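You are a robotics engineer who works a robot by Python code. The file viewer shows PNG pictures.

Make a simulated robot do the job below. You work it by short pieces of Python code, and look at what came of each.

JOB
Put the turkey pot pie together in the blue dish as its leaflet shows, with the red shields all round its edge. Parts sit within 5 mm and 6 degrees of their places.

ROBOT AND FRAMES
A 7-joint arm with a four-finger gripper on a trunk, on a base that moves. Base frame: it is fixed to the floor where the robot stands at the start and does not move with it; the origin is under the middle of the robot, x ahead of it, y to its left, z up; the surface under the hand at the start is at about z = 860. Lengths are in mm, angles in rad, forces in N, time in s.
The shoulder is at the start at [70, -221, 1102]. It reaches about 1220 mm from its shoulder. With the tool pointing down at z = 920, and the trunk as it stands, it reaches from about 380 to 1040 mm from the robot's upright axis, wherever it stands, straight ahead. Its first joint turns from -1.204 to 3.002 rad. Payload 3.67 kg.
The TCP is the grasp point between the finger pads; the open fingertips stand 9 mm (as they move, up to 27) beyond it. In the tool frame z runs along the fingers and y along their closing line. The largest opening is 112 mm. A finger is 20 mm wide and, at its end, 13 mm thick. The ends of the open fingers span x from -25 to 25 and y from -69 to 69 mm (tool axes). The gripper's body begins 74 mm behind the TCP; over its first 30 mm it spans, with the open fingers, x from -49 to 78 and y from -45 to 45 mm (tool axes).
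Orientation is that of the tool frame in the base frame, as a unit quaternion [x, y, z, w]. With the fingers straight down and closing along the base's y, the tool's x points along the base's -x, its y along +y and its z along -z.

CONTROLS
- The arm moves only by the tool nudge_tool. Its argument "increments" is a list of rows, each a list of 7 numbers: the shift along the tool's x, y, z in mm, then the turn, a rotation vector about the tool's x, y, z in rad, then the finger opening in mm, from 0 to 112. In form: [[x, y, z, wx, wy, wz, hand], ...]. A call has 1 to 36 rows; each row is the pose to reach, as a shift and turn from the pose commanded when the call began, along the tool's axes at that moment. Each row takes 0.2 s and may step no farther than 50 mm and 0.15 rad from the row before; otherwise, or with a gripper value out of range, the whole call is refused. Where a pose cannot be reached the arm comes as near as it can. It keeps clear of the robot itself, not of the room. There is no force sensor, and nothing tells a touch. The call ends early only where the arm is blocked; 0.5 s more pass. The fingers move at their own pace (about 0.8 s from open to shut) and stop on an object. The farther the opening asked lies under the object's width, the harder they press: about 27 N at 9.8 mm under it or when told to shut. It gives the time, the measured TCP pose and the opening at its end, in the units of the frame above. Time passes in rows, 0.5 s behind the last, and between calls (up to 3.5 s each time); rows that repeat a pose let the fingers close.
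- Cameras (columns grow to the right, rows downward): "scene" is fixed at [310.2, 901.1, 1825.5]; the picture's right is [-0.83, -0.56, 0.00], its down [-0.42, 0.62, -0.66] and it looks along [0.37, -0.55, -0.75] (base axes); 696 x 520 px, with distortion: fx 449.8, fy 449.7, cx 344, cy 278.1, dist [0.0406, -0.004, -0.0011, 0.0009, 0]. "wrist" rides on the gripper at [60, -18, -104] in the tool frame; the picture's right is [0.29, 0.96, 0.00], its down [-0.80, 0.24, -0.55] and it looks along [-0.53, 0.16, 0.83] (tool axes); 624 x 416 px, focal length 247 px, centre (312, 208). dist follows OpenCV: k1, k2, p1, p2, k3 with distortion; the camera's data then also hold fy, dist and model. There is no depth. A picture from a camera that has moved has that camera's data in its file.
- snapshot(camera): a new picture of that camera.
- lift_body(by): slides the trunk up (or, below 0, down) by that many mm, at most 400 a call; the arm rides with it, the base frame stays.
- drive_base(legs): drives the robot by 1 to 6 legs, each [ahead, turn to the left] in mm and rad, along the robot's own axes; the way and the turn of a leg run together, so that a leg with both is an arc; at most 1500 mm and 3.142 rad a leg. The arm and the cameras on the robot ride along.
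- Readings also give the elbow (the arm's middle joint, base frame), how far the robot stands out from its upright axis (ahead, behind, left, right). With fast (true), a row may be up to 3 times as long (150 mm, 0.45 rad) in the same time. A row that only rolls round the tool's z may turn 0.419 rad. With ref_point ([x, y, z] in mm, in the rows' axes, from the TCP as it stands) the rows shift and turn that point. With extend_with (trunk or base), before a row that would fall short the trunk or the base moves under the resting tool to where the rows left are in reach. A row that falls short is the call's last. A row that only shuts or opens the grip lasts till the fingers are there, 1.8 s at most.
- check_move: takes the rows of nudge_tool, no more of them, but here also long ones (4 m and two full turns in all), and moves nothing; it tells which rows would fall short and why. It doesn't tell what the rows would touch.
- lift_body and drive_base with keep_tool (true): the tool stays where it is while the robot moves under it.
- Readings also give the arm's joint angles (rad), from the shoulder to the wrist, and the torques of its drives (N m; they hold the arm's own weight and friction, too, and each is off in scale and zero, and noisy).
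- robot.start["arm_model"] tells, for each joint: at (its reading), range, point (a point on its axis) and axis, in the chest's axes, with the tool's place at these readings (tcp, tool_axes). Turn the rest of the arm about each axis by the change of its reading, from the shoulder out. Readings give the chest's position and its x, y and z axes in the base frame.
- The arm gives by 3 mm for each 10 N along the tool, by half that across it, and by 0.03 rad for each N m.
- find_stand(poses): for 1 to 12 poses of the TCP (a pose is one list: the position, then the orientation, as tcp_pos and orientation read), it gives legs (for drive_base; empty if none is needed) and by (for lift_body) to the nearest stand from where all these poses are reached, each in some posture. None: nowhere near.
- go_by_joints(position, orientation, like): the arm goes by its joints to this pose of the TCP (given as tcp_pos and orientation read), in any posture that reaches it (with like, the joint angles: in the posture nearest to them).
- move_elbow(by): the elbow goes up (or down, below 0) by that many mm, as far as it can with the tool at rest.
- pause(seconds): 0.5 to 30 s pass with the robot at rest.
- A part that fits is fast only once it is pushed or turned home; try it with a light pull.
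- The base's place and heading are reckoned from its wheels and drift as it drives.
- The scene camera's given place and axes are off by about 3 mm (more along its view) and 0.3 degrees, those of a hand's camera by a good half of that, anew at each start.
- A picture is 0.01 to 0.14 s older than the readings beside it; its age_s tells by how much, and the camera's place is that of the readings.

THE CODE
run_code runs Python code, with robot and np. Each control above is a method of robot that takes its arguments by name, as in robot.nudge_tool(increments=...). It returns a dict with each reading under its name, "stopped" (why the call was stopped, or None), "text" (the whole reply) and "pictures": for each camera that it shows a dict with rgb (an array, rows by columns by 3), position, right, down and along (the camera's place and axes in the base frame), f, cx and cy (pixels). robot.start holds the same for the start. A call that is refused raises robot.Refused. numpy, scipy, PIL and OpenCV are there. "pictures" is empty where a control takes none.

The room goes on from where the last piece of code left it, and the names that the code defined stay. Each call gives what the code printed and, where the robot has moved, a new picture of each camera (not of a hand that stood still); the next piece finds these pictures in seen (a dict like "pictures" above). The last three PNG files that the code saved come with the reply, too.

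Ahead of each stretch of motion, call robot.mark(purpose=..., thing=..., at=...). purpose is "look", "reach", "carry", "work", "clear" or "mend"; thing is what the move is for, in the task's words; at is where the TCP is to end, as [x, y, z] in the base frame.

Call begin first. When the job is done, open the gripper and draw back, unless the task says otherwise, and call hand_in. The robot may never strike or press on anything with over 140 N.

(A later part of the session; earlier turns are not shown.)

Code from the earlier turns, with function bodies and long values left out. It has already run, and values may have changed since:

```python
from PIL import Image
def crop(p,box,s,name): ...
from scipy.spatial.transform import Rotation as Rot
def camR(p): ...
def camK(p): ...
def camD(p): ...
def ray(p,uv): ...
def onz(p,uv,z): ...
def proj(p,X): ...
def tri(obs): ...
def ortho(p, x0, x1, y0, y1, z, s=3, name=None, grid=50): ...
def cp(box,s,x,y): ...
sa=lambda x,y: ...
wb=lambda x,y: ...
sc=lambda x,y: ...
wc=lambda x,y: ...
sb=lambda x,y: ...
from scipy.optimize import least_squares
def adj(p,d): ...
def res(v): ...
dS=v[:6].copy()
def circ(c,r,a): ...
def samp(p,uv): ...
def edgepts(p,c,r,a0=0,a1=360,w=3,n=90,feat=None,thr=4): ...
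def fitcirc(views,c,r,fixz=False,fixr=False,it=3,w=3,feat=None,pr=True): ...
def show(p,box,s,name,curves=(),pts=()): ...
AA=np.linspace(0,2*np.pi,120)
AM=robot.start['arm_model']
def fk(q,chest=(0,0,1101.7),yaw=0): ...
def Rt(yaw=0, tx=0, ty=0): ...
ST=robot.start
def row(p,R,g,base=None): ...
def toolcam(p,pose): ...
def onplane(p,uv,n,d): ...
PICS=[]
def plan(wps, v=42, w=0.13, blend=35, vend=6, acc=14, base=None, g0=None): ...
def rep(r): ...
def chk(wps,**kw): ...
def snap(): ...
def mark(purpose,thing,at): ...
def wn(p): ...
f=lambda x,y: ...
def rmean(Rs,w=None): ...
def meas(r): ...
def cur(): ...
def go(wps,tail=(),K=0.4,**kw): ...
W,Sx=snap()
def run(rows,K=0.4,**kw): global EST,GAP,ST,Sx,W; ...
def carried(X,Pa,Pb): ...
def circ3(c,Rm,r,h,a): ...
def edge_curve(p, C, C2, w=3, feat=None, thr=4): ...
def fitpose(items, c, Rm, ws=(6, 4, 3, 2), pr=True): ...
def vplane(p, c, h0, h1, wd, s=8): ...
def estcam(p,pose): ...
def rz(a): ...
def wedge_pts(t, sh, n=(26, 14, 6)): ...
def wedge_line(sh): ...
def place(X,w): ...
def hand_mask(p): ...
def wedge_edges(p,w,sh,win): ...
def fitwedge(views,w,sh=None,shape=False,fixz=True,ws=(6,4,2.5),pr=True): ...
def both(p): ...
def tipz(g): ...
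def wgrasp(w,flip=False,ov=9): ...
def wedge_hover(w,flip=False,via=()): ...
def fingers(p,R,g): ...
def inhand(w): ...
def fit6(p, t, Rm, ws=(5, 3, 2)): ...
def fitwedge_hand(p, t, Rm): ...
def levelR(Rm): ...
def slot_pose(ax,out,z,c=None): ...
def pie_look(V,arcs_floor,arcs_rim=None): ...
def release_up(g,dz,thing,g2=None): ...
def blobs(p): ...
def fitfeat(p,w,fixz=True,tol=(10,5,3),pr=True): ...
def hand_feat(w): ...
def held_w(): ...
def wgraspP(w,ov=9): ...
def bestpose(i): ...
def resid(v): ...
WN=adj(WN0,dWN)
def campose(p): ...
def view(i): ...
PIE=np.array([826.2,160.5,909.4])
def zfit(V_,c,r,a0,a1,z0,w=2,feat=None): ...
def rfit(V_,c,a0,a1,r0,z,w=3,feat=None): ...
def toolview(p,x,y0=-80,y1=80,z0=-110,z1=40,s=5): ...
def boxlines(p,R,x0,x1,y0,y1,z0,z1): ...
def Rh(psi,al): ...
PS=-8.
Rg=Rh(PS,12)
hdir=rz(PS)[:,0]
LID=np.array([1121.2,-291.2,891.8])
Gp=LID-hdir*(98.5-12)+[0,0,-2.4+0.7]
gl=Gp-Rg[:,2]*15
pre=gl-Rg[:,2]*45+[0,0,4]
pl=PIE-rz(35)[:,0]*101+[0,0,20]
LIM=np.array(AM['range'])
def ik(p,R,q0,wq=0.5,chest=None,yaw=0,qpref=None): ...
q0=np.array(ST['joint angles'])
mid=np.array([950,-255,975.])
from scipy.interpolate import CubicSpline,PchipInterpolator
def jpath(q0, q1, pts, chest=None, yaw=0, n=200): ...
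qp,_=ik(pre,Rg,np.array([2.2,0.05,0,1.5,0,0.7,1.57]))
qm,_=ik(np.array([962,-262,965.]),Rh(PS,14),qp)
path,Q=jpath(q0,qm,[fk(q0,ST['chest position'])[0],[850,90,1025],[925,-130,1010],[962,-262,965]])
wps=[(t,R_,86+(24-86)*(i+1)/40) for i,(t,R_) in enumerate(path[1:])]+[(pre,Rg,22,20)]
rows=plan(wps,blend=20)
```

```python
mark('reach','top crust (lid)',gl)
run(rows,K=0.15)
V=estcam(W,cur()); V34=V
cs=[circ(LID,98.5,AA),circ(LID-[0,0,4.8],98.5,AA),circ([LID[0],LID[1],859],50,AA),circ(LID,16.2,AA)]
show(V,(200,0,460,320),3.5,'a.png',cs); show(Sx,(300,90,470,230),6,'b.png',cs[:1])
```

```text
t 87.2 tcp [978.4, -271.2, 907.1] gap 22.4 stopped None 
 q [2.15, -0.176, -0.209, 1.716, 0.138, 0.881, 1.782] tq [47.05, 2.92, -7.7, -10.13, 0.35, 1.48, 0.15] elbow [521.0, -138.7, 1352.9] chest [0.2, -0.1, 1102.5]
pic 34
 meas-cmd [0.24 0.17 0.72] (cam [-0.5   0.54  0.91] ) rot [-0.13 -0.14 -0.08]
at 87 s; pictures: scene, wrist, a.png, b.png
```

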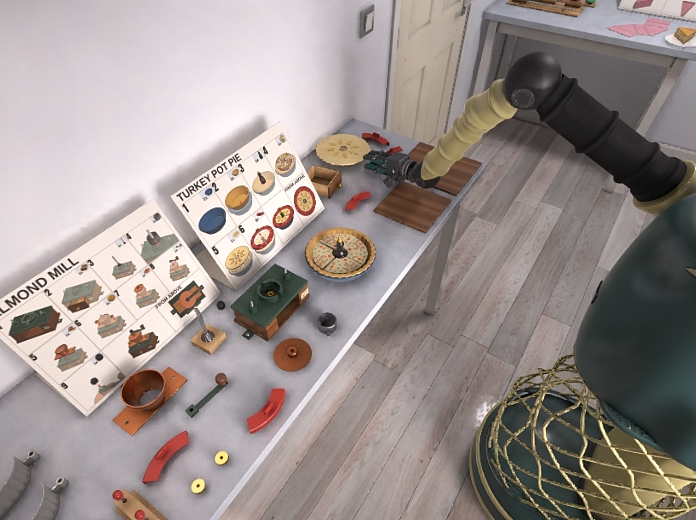

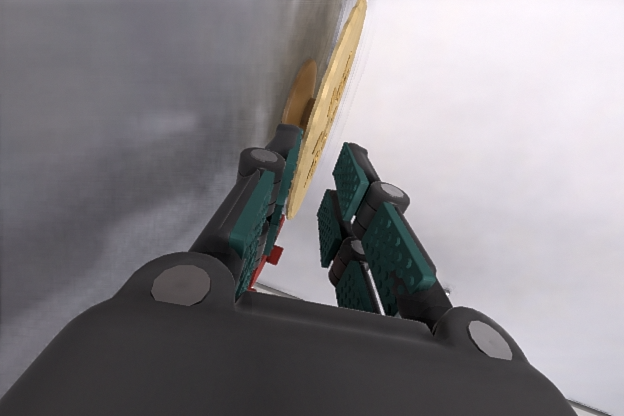

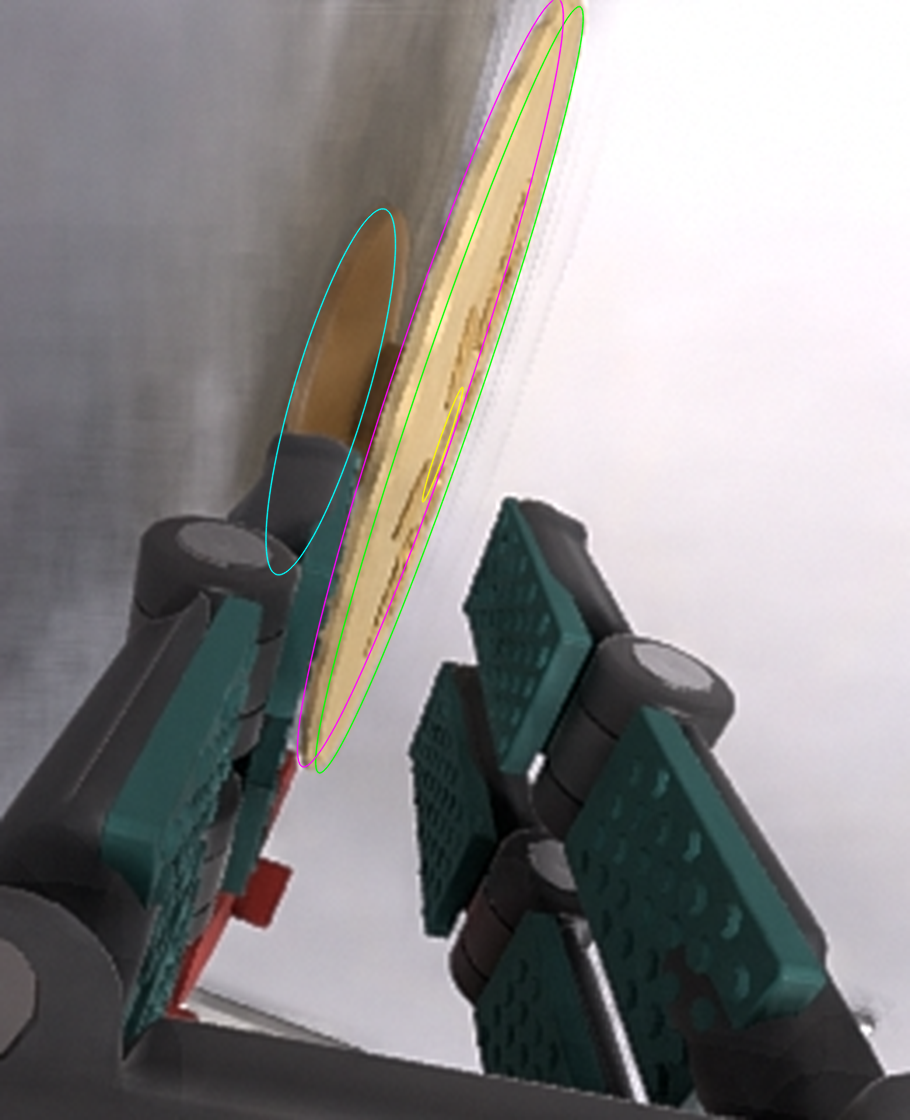

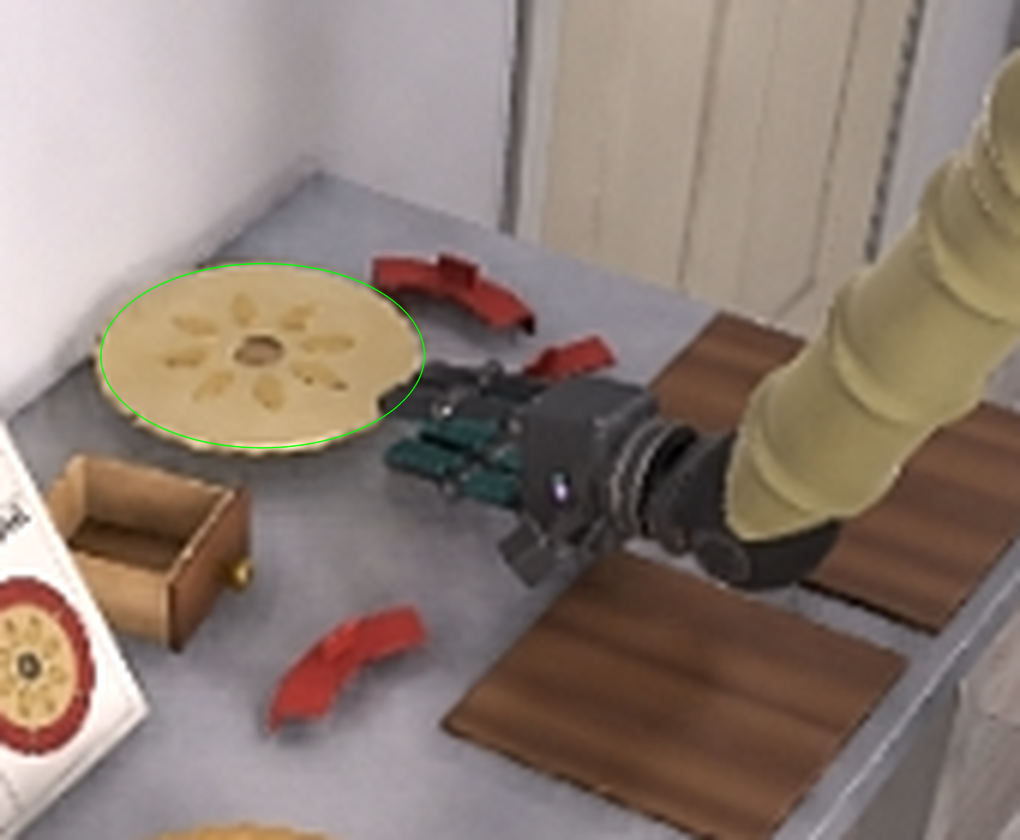

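```python
gl=gl-[0,0,0.5]
go([(gl-Rg[:,2]*28,Rg,22,14),(gl,Rg,22,12)],K=0.1,acc=6,vend=4,blend=10)
V=estcam(W,cur()); V35=V
show(V,(200,0,460,320),3.5,'a.png',cs); show(Sx,(300,110,440,210),7,'b.png',cs[:1])
```

```text
rows 5
t 88.7 tcp [1021.5, -277.2, 890.9] gap 22.4 stopped None 
 q [2.084, -0.155, -0.218, 1.585, 0.141, 0.819, 1.768] tq [49.99, 3.23, -7.54, -11.82, 0.36, 1.56, 0.14] elbow [537.2, -149.2, 1323.0] chest [0.4, -0.3, 1102.9]
pic 35
 meas-cmd [ 0.15  0.45 -1.54] (cam [-0.19  0.97 -1.26] ) rot [-0.1  -0.09 -0.08]
at 89 s; pictures: scene, wrist, a.png, b.png
```

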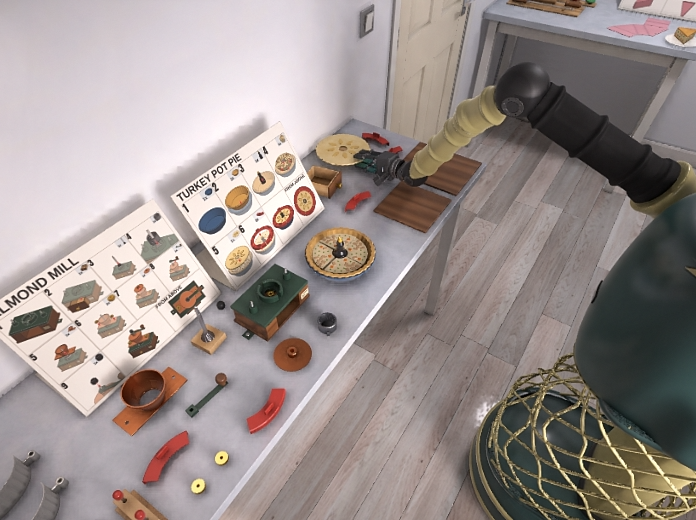

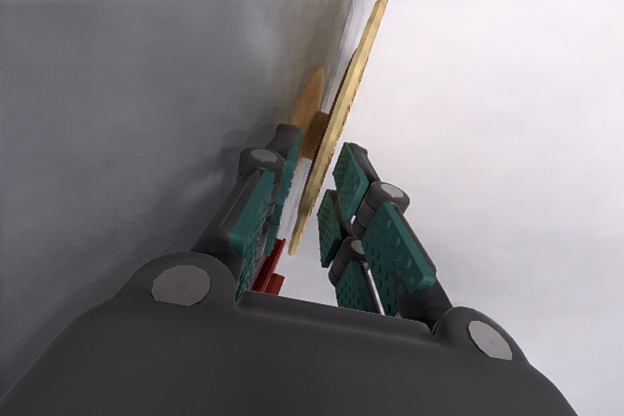

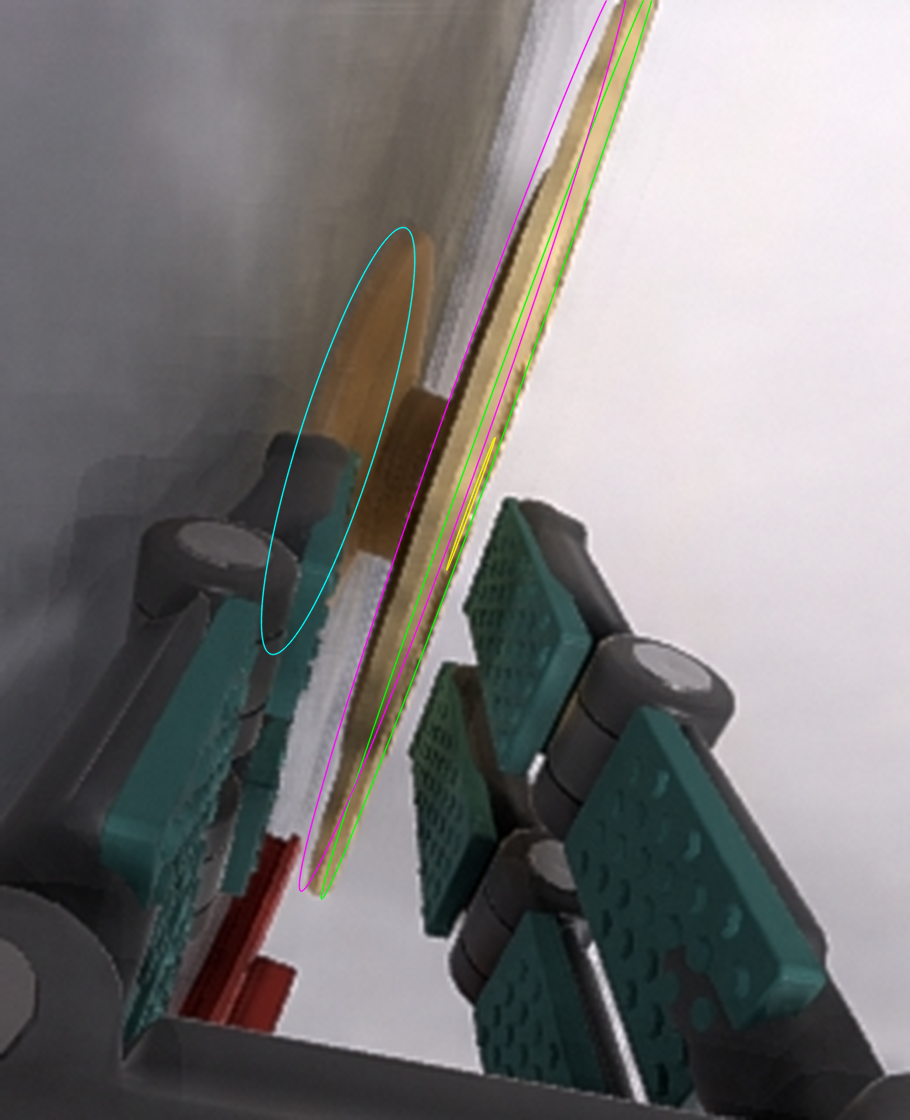

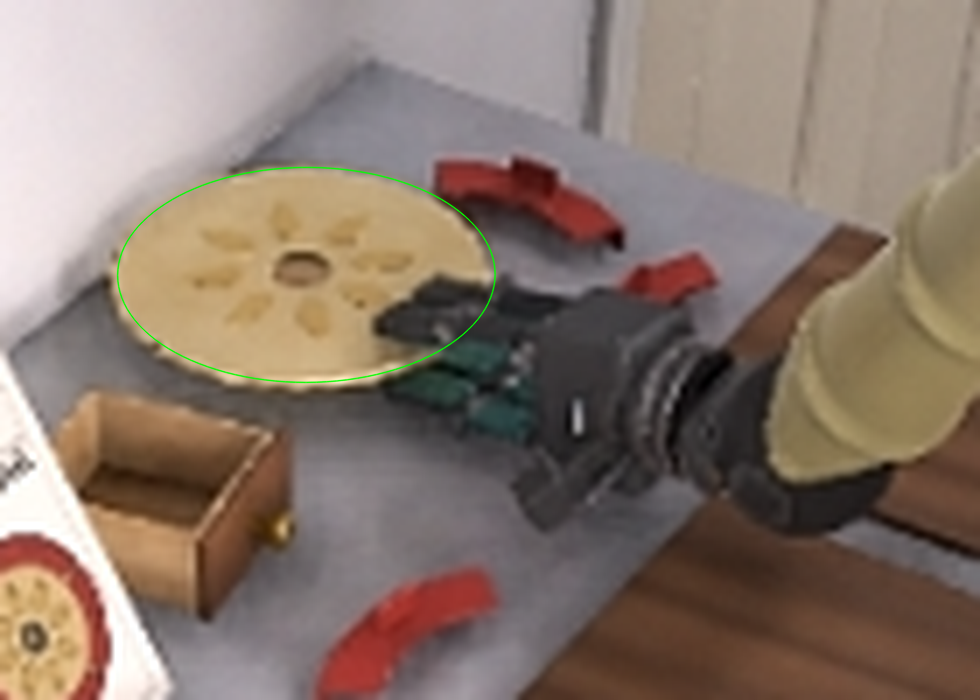

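```python
p0,R0=cur(); G0=p0+R0[:,2]*15
rows=[]
for dz,al,gp in((1.5,11,15),(5,9.5,11),(10,7.5,9),(15,6,7)):
    R_=Rh(PS,al); rows.append(row(G0+[0,0,dz]-R_[:,2]*15,R_,gp))
rows.append(rows[-1][:6]+[0.])
run(rows,K=0.1)
print(ST['finger_gap'])
if 1.0<ST['finger_gap']<8:
    p0,R0=cur(); pl=PIE-rz(35)[:,0]*101+[0,0,16]
    mark('carry','top crust (lid)',pl)
    go([(p0+[-8,3,62],Rh(PS,4),0,16)],K=0.1,acc=6,vend=10)
lT=np.array([0,0,15+86.5]); lR=np.array([[0,1,0],[0,0,1],[1,0,0.]])
def lidcurves(p,R,lT=None,lR_=None):
    c=p+R@(globals()['lT'] if lT is None else lT); Rm=R@(lR if lR_ is None else lR_)
    return [circ3(c,Rm,98.5,2.2,AA),circ3(c,Rm,98.5,-2.2,AA),circ3(c,Rm,16.2,-2.2,AA)]
V=estcam(W,cur()); cs2=lidcurves(*cur())
show(V,(200,0,460,320),3.5,'a.png',cs2); show(Sx,(290,90,430,200),7,'b.png',cs2)
```

```text
t 90.4 tcp [1021.1, -278.3, 905.1] gap 5.3 stopped None 
 q [2.072, -0.169, -0.234, 1.588, 0.166, 0.925, 1.775] tq [50.3, 2.53, -8.1, -11.43, 0.45, 1.75, 0.13] elbow [534.9, -145.6, 1318.6] chest [-1.1, -0.6, 1101.8]
pic 36
 meas-cmd [ 0.7  -0.06 -0.3 ] (cam [1.09 1.14 0.32] ) rot [0.   0.19 0.06]
5.3
rows 5
t 91.9 tcp [1012.1, -274.5, 967.4] gap 5.3 stopped None 
 q [2.164, -0.183, -0.234, 1.646, 0.159, 0.925, 1.78] tq [48.89, 3.18, -8.64, -12.86, 0.61, 2.2, 0.09] elbow [516.7, -134.5, 1360.1] chest [-0.6, 0.3, 1103.3]
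pic 37
 meas-cmd [-0.54 -0.08 -0.14] (cam [-0.33  0.29  0.31] ) rot [-0.19  0.22  0.15]
at 92 s; pictures: scene, wrist, a.png, b.png
```

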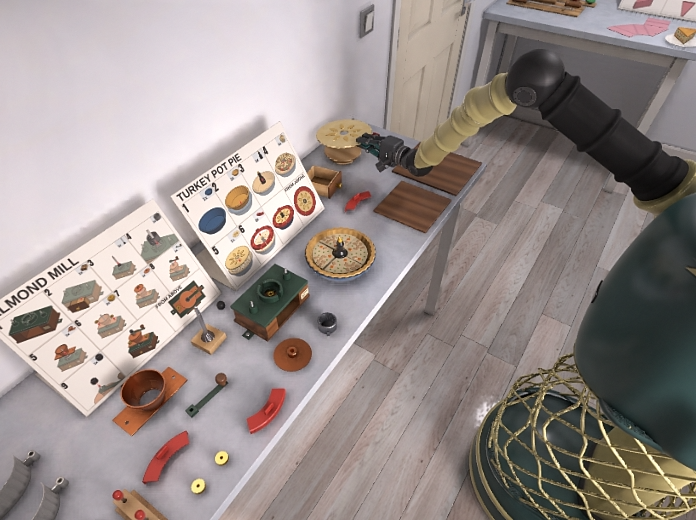

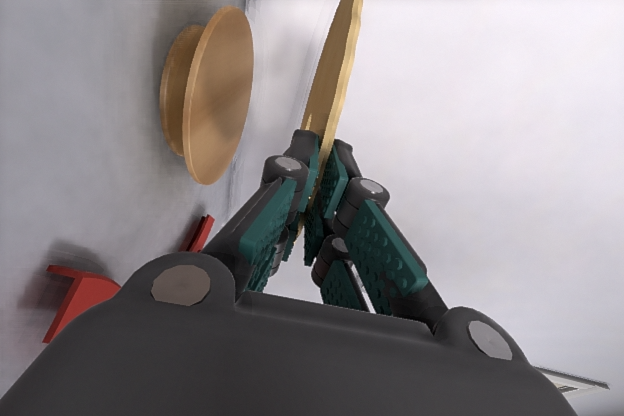

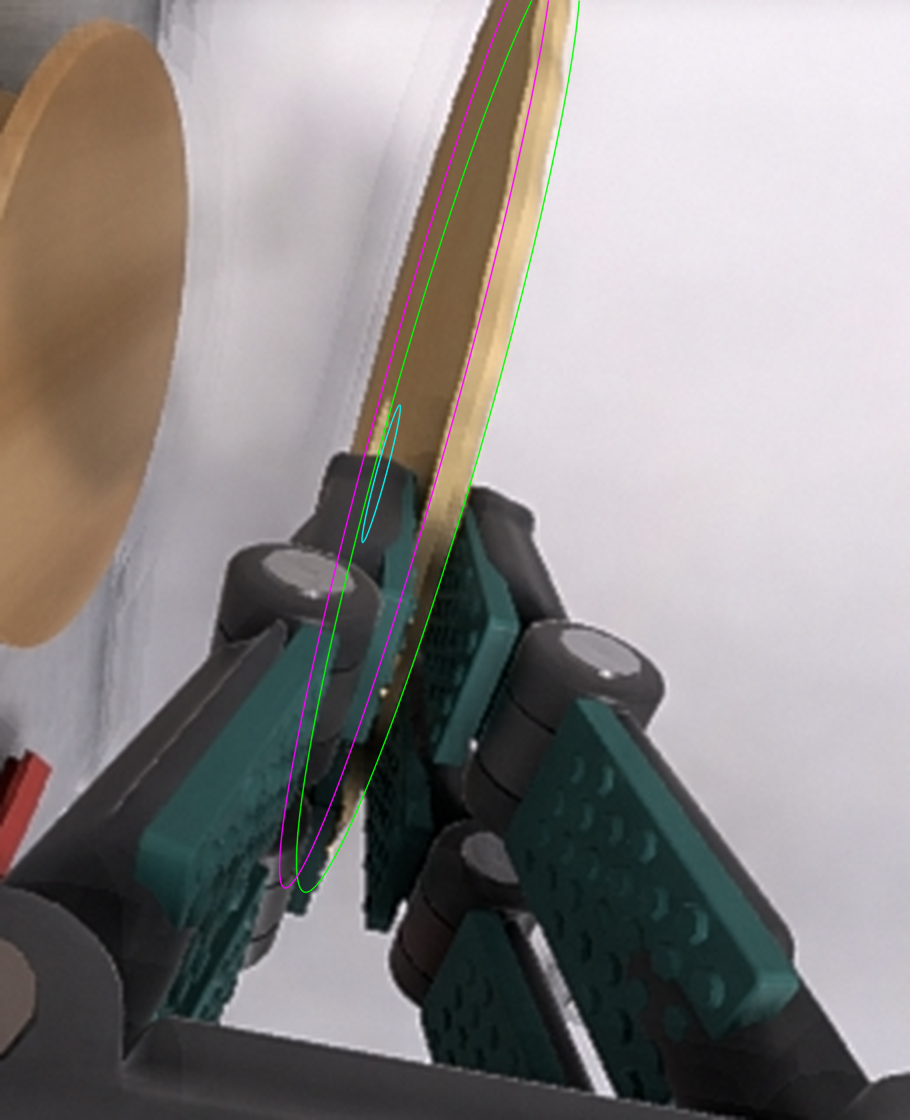

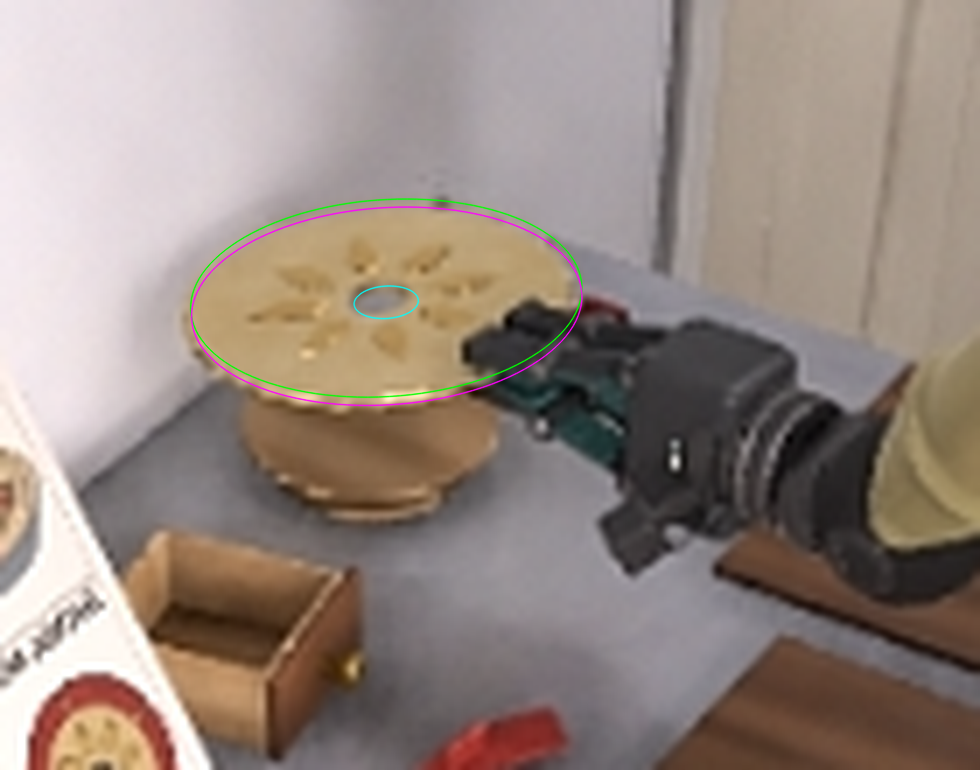

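```python
def fitlid(p,t,Rm,items,ws=(5,3,2),prior=(1.0,1.0,1.0)):
    t0=t.copy()
    for w in ws:
        E=[]
        for r,h,a0,a1 in items:
            a=np.radians(np.linspace(a0,a1,25)); e,nn,ok=edge_curve(p,circ3(t,Rm,r,h,a),circ3(t,Rm,r,h,a+.01),w); E.append((r,h,a[ok],e[ok],nn[ok]))
        def f(v):
            R=Rm@Rot.from_rotvec([v[3],v[4],0]).as_matrix()
            return np.concatenate([((proj(p,circ3(t+v[:3],R,r,h,a))-e)*nn).sum(1) for r,h,a,e,nn in E]+[(t+v[:3]-t0)*prior])
        o=least_squares(f,np.zeros(5),loss='cauchy',f_scale=.6); t=t+o.x[:3]; Rm=Rm@Rot.from_rotvec([o.x[3],o.x[4],0]).as_matrix()
    print('lid in hand',t,'normal',np.round(Rm[:,2],4).tolist(),'med %.2f'%np.median(np.abs(o.fun[:-3])))
    return t,Rm
for a_ in(0,30,60,90,120,150,165): print(a_,proj(WN,circ3(lT,lR,98.5,-2.2,np.radians([a_]))))
lT2,lR2=fitlid(wn(W),lT+[0,-2,0],lR@Rot.from_euler('y',1.2,degrees=True).as_matrix(),[(98.5,-2.2,25,65),(98.5,-2.2,130,158),(98.5,2.2,130,158)],prior=(2,0.05,2))
show(wn(W),(280,0,380,170),7,'a.png',lidcurves(np.zeros(3),np.eye(3),lT2,lR2))
B=np.array([827.1,160.1,0])
Image.fromarray(np.hstack([vplane(view(i),B,880,975,22,s=7) for i in(16,21,31,33)]+[vplane(Sx,B,880,975,22,s=7)])).save('b.png')
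```

```text
0 [[309.03 109.19]]
30 [[322.59  62.93]]
60 [[338.    16.58]]
90 [[352.44 -16.61]]
120 [[356.34  -2.64]]
150 [[337.31  87.29]]
165 [[321.35 145.63]]
lid in hand [  0.04  -2.52 101.4 ] normal [-0.0013, 0.9997, 0.0241] med 0.25
at 92 s; pictures: a.png, b.png
```

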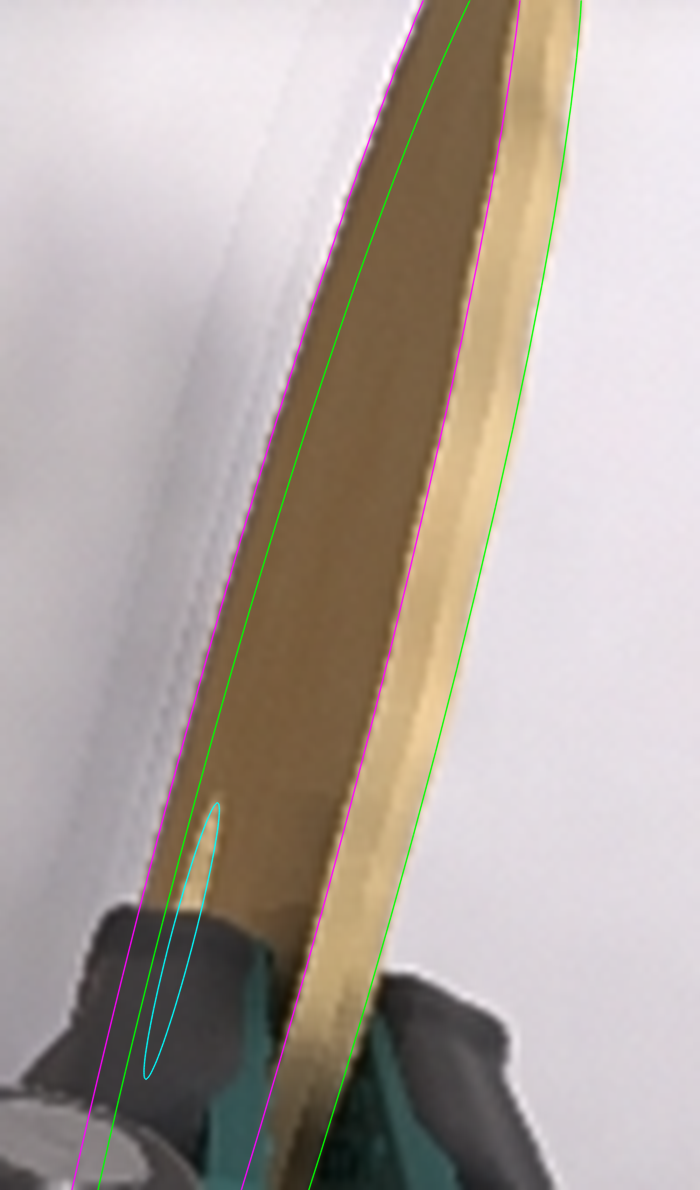

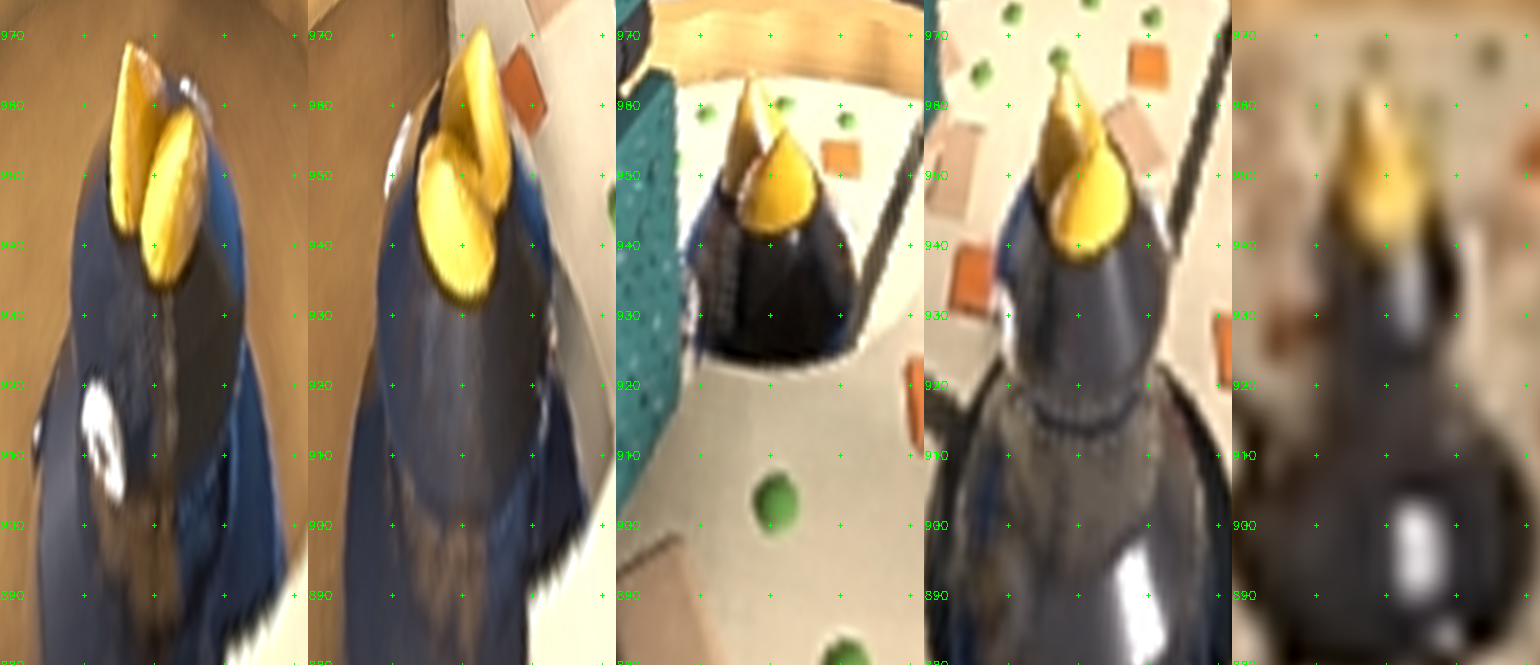

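```python
lT,lR=lT2,lR2
B=np.array([827.0,160.2,0]); PS2=35.2
Rp=Rh(PS2,3.6)
def lid_pose(c,R): return np.array(c)-R@lT
hv=lid_pose([B[0],B[1],972],Rp); print(hv)
p0,R0=cur()
wps=[(np.array([850,-190,1000]),Rh(8,3.6),0,36),(hv+[0,-25,18],Rh(32,3.6),0,36),(hv,Rp,0,16)]
chk(wps,acc=8,blend=70)
go(wps,K=0.12,acc=8,blend=70)
V=estcam(W,cur()); V38=V; cs2=lidcurves(*cur())
ex=[circ(PIE,99,AA),circ(B+[0,0,935],12.5,AA),np.array([B+[0,0,900],B+[0,0,975]])]
show(V,(170,0,420,260),4,'a.png',cs2+ex); show(Sx,(290,195,390,290),10,'b.png',cs2+ex)
```

```text
[744.45 101.92 980.88]
18 every row is in reach
rows 18
t 96.0 tcp [745.1, 102.1, 979.6] gap 5.3 stopped None 
 q [2.384, -0.155, 0.342, 2.149, -0.257, 1.253, 1.506] tq [37.13, 10.5, 0.32, -8.3, 0.0, 2.22, 0.13] elbow [447.1, -128.8, 1450.5] chest [-0.8, 0.1, 1102.6]
pic 38
 meas-cmd [ 0.63  0.51 -1.18] (cam [ 0.61  0.84 -1.07] ) rot [-0.23 -0.05 -0.34]
at 96 s; pictures: scene, wrist, a.png, b.png
```

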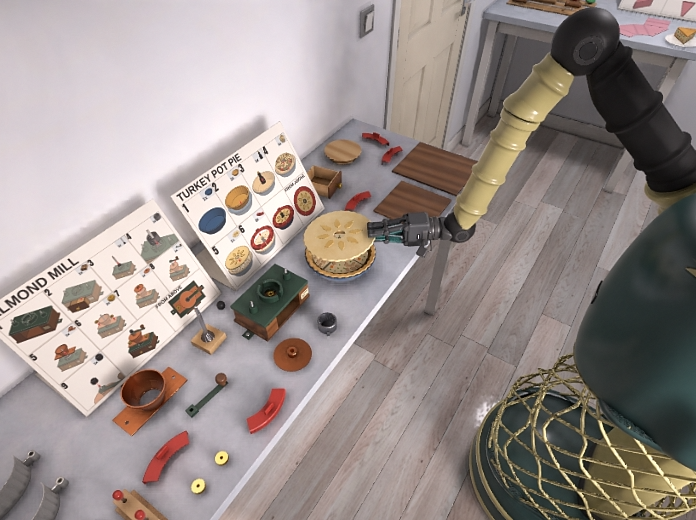

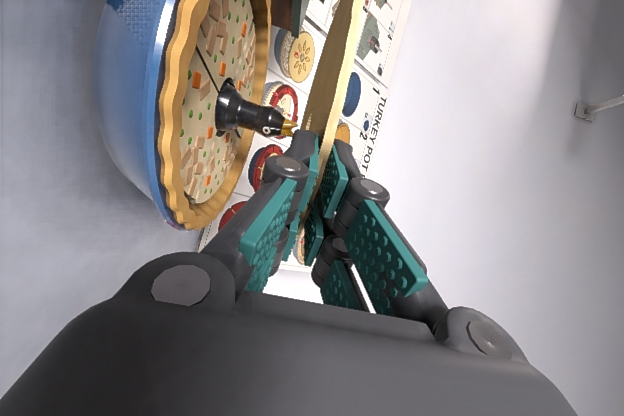

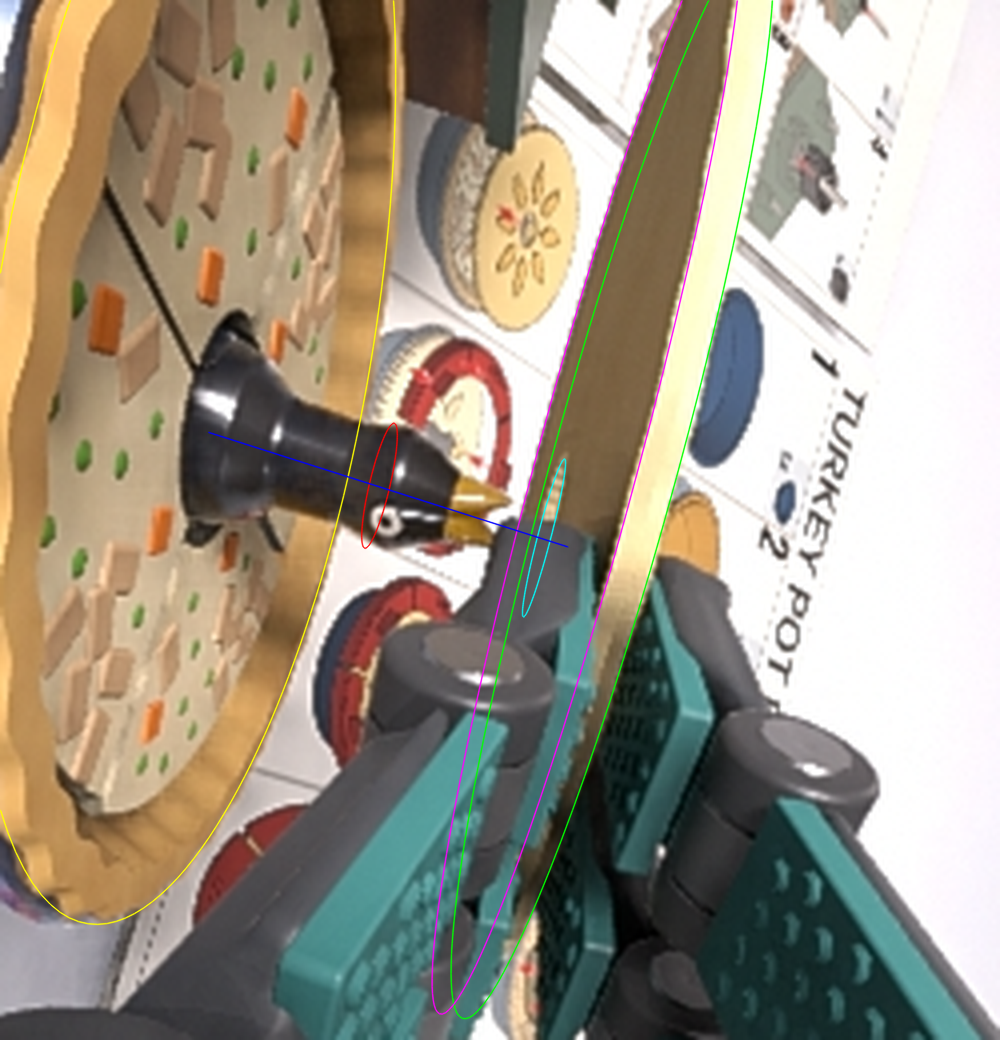

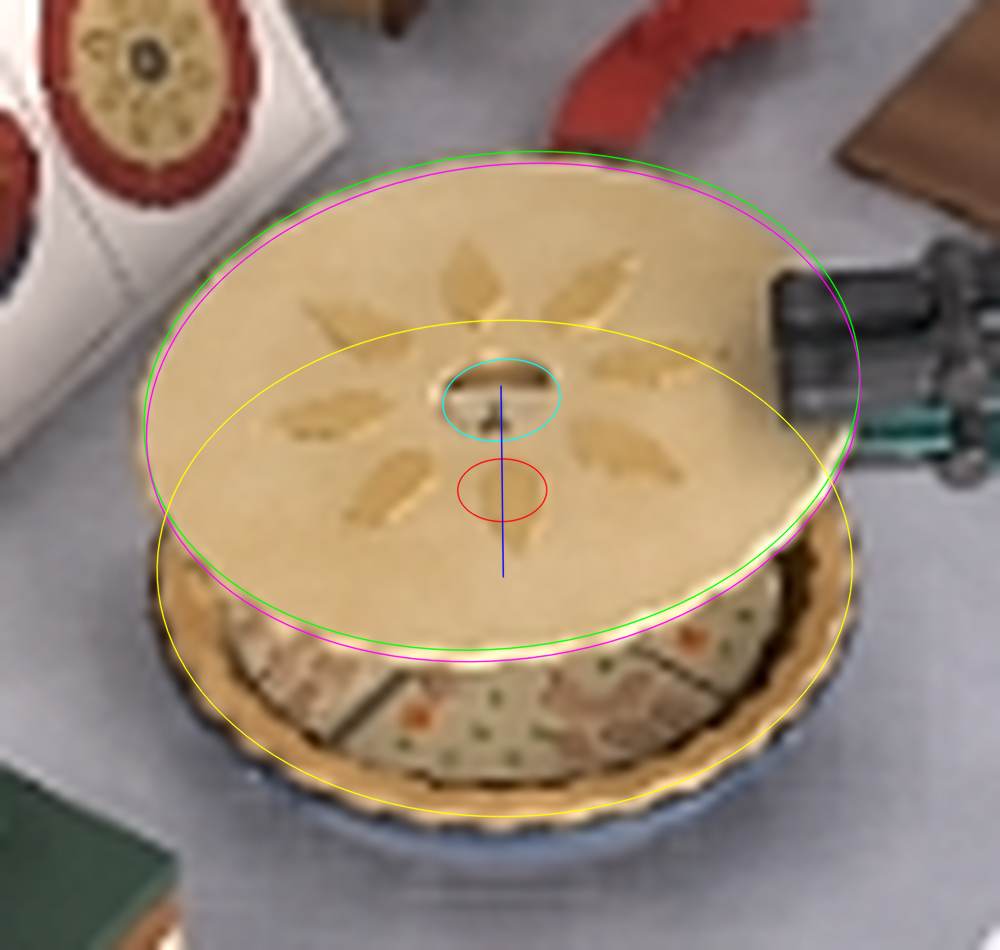

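```python
hd=rz(PS2)[:,0]; p,R=cur()
def shift2(p_,curves,w=2):
    # picture shift of a set of circles, as mm along hd
    E=[]
    for c,Rm,r,h,a0,a1 in curves:
        a=np.radians(np.arange(a0,a1,2.)); C=circ3(c,Rm,r,h,a); e,nn,ok=edge_curve(p_,C,circ3(c,Rm,r,h,a+.01),w); E.append((c,Rm,r,h,a[ok],e[ok],nn[ok]))
    f=lambda v:np.concatenate([((proj(p_,circ3(c+hd*v[0]+rz(90)@hd*v[1],Rm,r+v[2],h,a))-e)*nn).sum(1) for c,Rm,r,h,a,e,nn in E])
    return least_squares(f,np.zeros(3),loss='cauchy',f_scale=.4).x
print('lid',shift2(Sx,[(p+R@lT,R@lR,98.5,0,-150,150)]),'hole',shift2(Sx,[(p+R@lT,R@lR,16.2,0,0,360)],1.5))
S37=adj(PICS[37][1],dS); print('crust',shift2(S37,[(PIE,np.eye(3),88.6,0,0,360)],1.5),'dish',shift2(S37,[(PIE,np.eye(3),100,-3,0,360)],2))
```

```text
lid [0.83 2.11 1.2 ] hole [ 1.04  0.82 -1.19]
crust [0.39 0.64 0.33] dish [-0.73 -0.11 -0.75]
at 96 s; pictures: none, as the robot has not moved
```

```python
tg=lid_pose(np.r_[(B-hd*0.7)[:2],921.3],Rp)
go([(tg+[0,0,45],Rp,0,8),(tg,Rp,0,9)],K=0.2,acc=4,vend=3)
V=estcam(W,cur()); V39=V; cs2=lidcurves(*cur())
show(V,(230,0,420,260),4,'a.png',cs2+ex); show(Sx,(290,205,390,295),10,'b.png',cs2[:1]+cs2[2:]+ex[1:])
p,R=cur(); print('lid',shift2(Sx,[(p+R@lT,R@lR,98.5,2.2,-150,-10)]))
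```

```text
rows 7
t 97.7 tcp [744.4, 101.0, 929.5] gap 5.3 stopped None 
 q [2.279, -0.175, 0.316, 2.119, -0.279, 1.325, 1.489] tq [37.97, 9.4, 0.7, -6.52, -0.25, 1.62, 0.13] elbow [480.1, -118.2, 1408.3] chest [-0.8, -0.2, 1102.4]
pic 39
 meas-cmd [ 0.68  0.26 -0.46] (cam [ 0.84  1.04 -0.23] ) rot [-0.01 -0.19  0.2 ]
lid [ 2.68  1.29 -0.88]
at 98 s; pictures: scene, wrist, a.png, b.png
```

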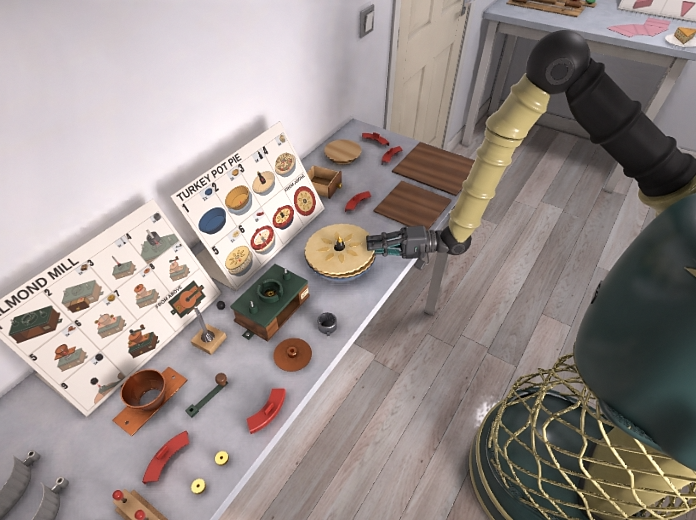

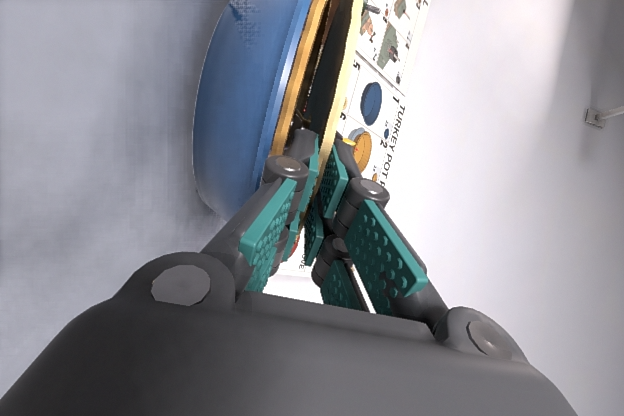

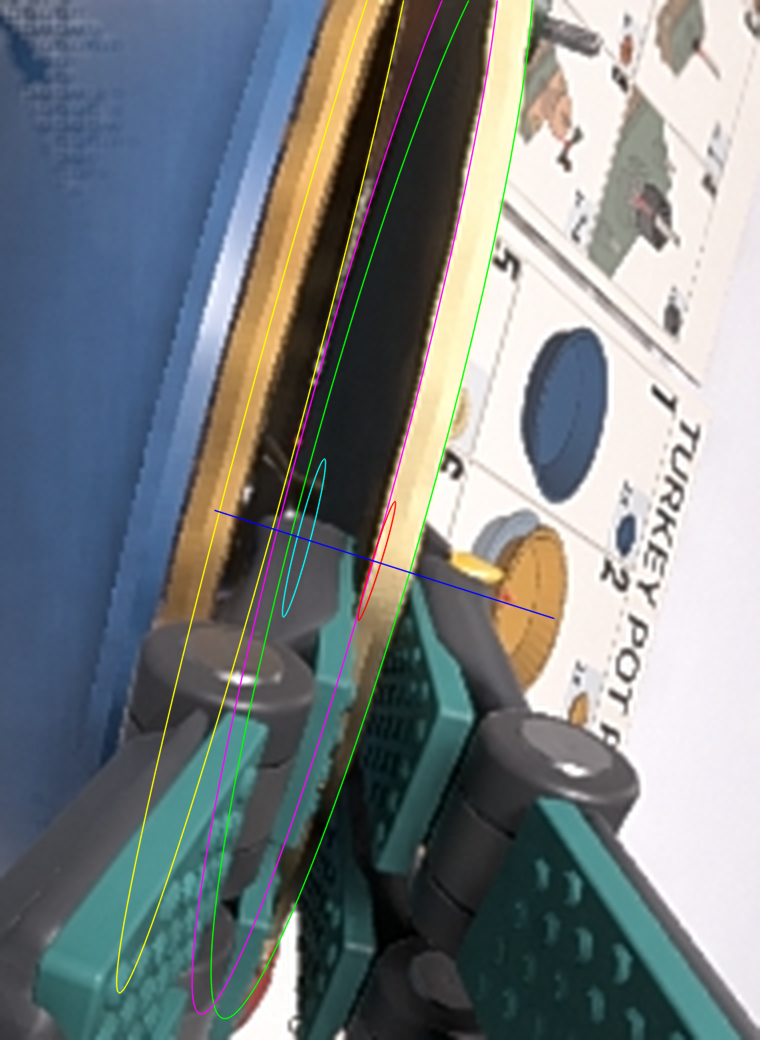

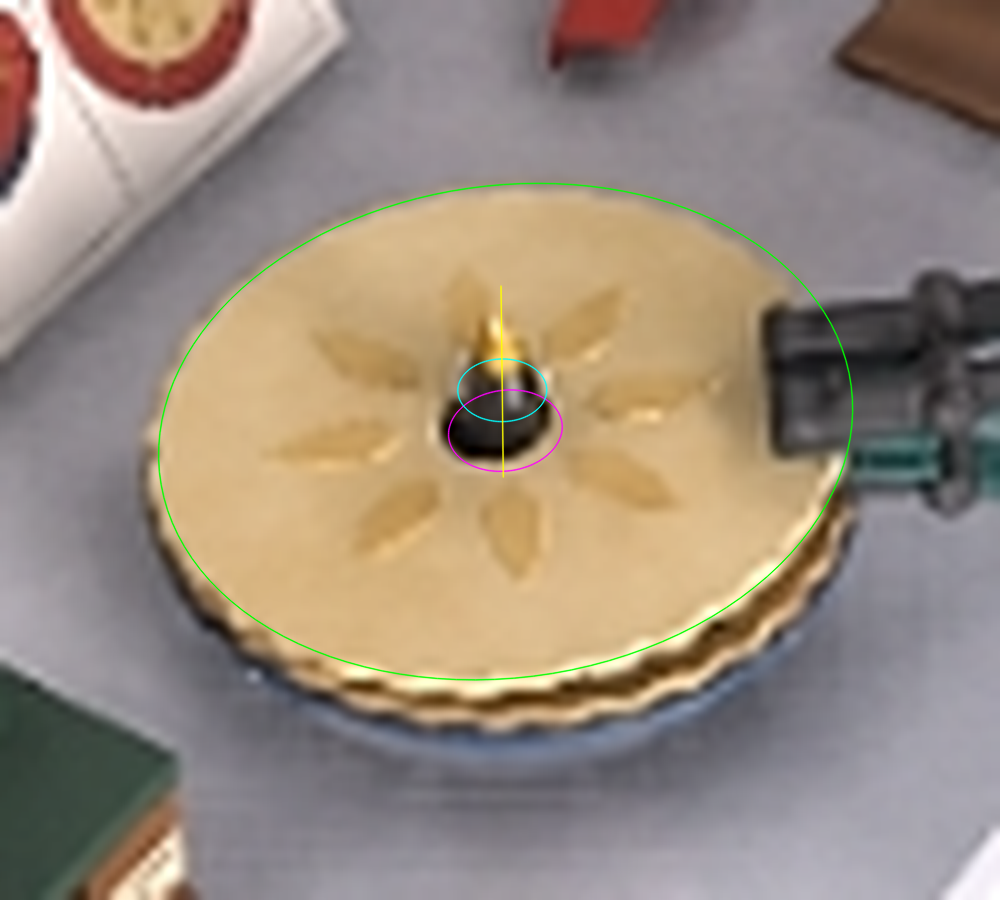

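```python
p0,R0=cur(); E0=p0+R0@[0,-2.5,3.0]; print(E0)
rows=[]
for dz,al,gp in((1.5,7,8),(3.2,13,13),(5,20,18),(6.3,27,23),(7,33,27)):
    R_=Rh(PS2,al); pe=E0+[0,0,dz]-R_@[0,-gp/2,3.0]; rows.append(row(pe,R_,gp))
    print(al,'back corner z %.1f'%(pe+R_@[0,-gp/2-12.5,25.5])[2])
for d_,dz in((4,0),(10,0),(16,0),(22,0),(30,1),(42,6),(55,16)): rows.append(row(pe-hd*d_+[0,0,dz],R_,27))
mark('clear','top crust (lid)',pe-hd*55+[0,0,16])
print(robot.check_move(increments=rows)['text'])
run(rows,K=0.15)
V=estcam(W,cur()); V40=V
LZ=914.0
cs=[circ([PIE[0],PIE[1],LZ],98.5,AA),circ([PIE[0],PIE[1],LZ],16.2,AA),np.array([B+[0,0,900],B+[0,0,965]])]
show(V,(230,0,480,280),4,'a.png',cs); show(Sx,(290,205,390,295),10,'b.png',cs)
```

```text
[746.34 103.21 927.41]
7 back corner z 913.8
13 back corner z 913.4
20 back corner z 913.0
27 back corner z 912.4
33 back corner z 911.7
every row is in reach
t 100.7 tcp [705.2, 73.1, 962.9] gap 26.8 stopped None 
 q [2.574, -0.126, 0.358, 2.203, -0.267, 0.625, 1.581] tq [32.4, 10.32, -0.53, -9.59, 0.09, 1.33, 0.19] elbow [375.1, -147.3, 1518.3] chest [-0.7, 0.2, 1102.4]
pic 40
 meas-cmd [-0.1  -0.28 -0.25] (cam [-0.06  0.64 -0.04] ) rot [ 0.15 -0.16 -0.16]
at 101 s; pictures: scene, wrist, a.png, b.png
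```

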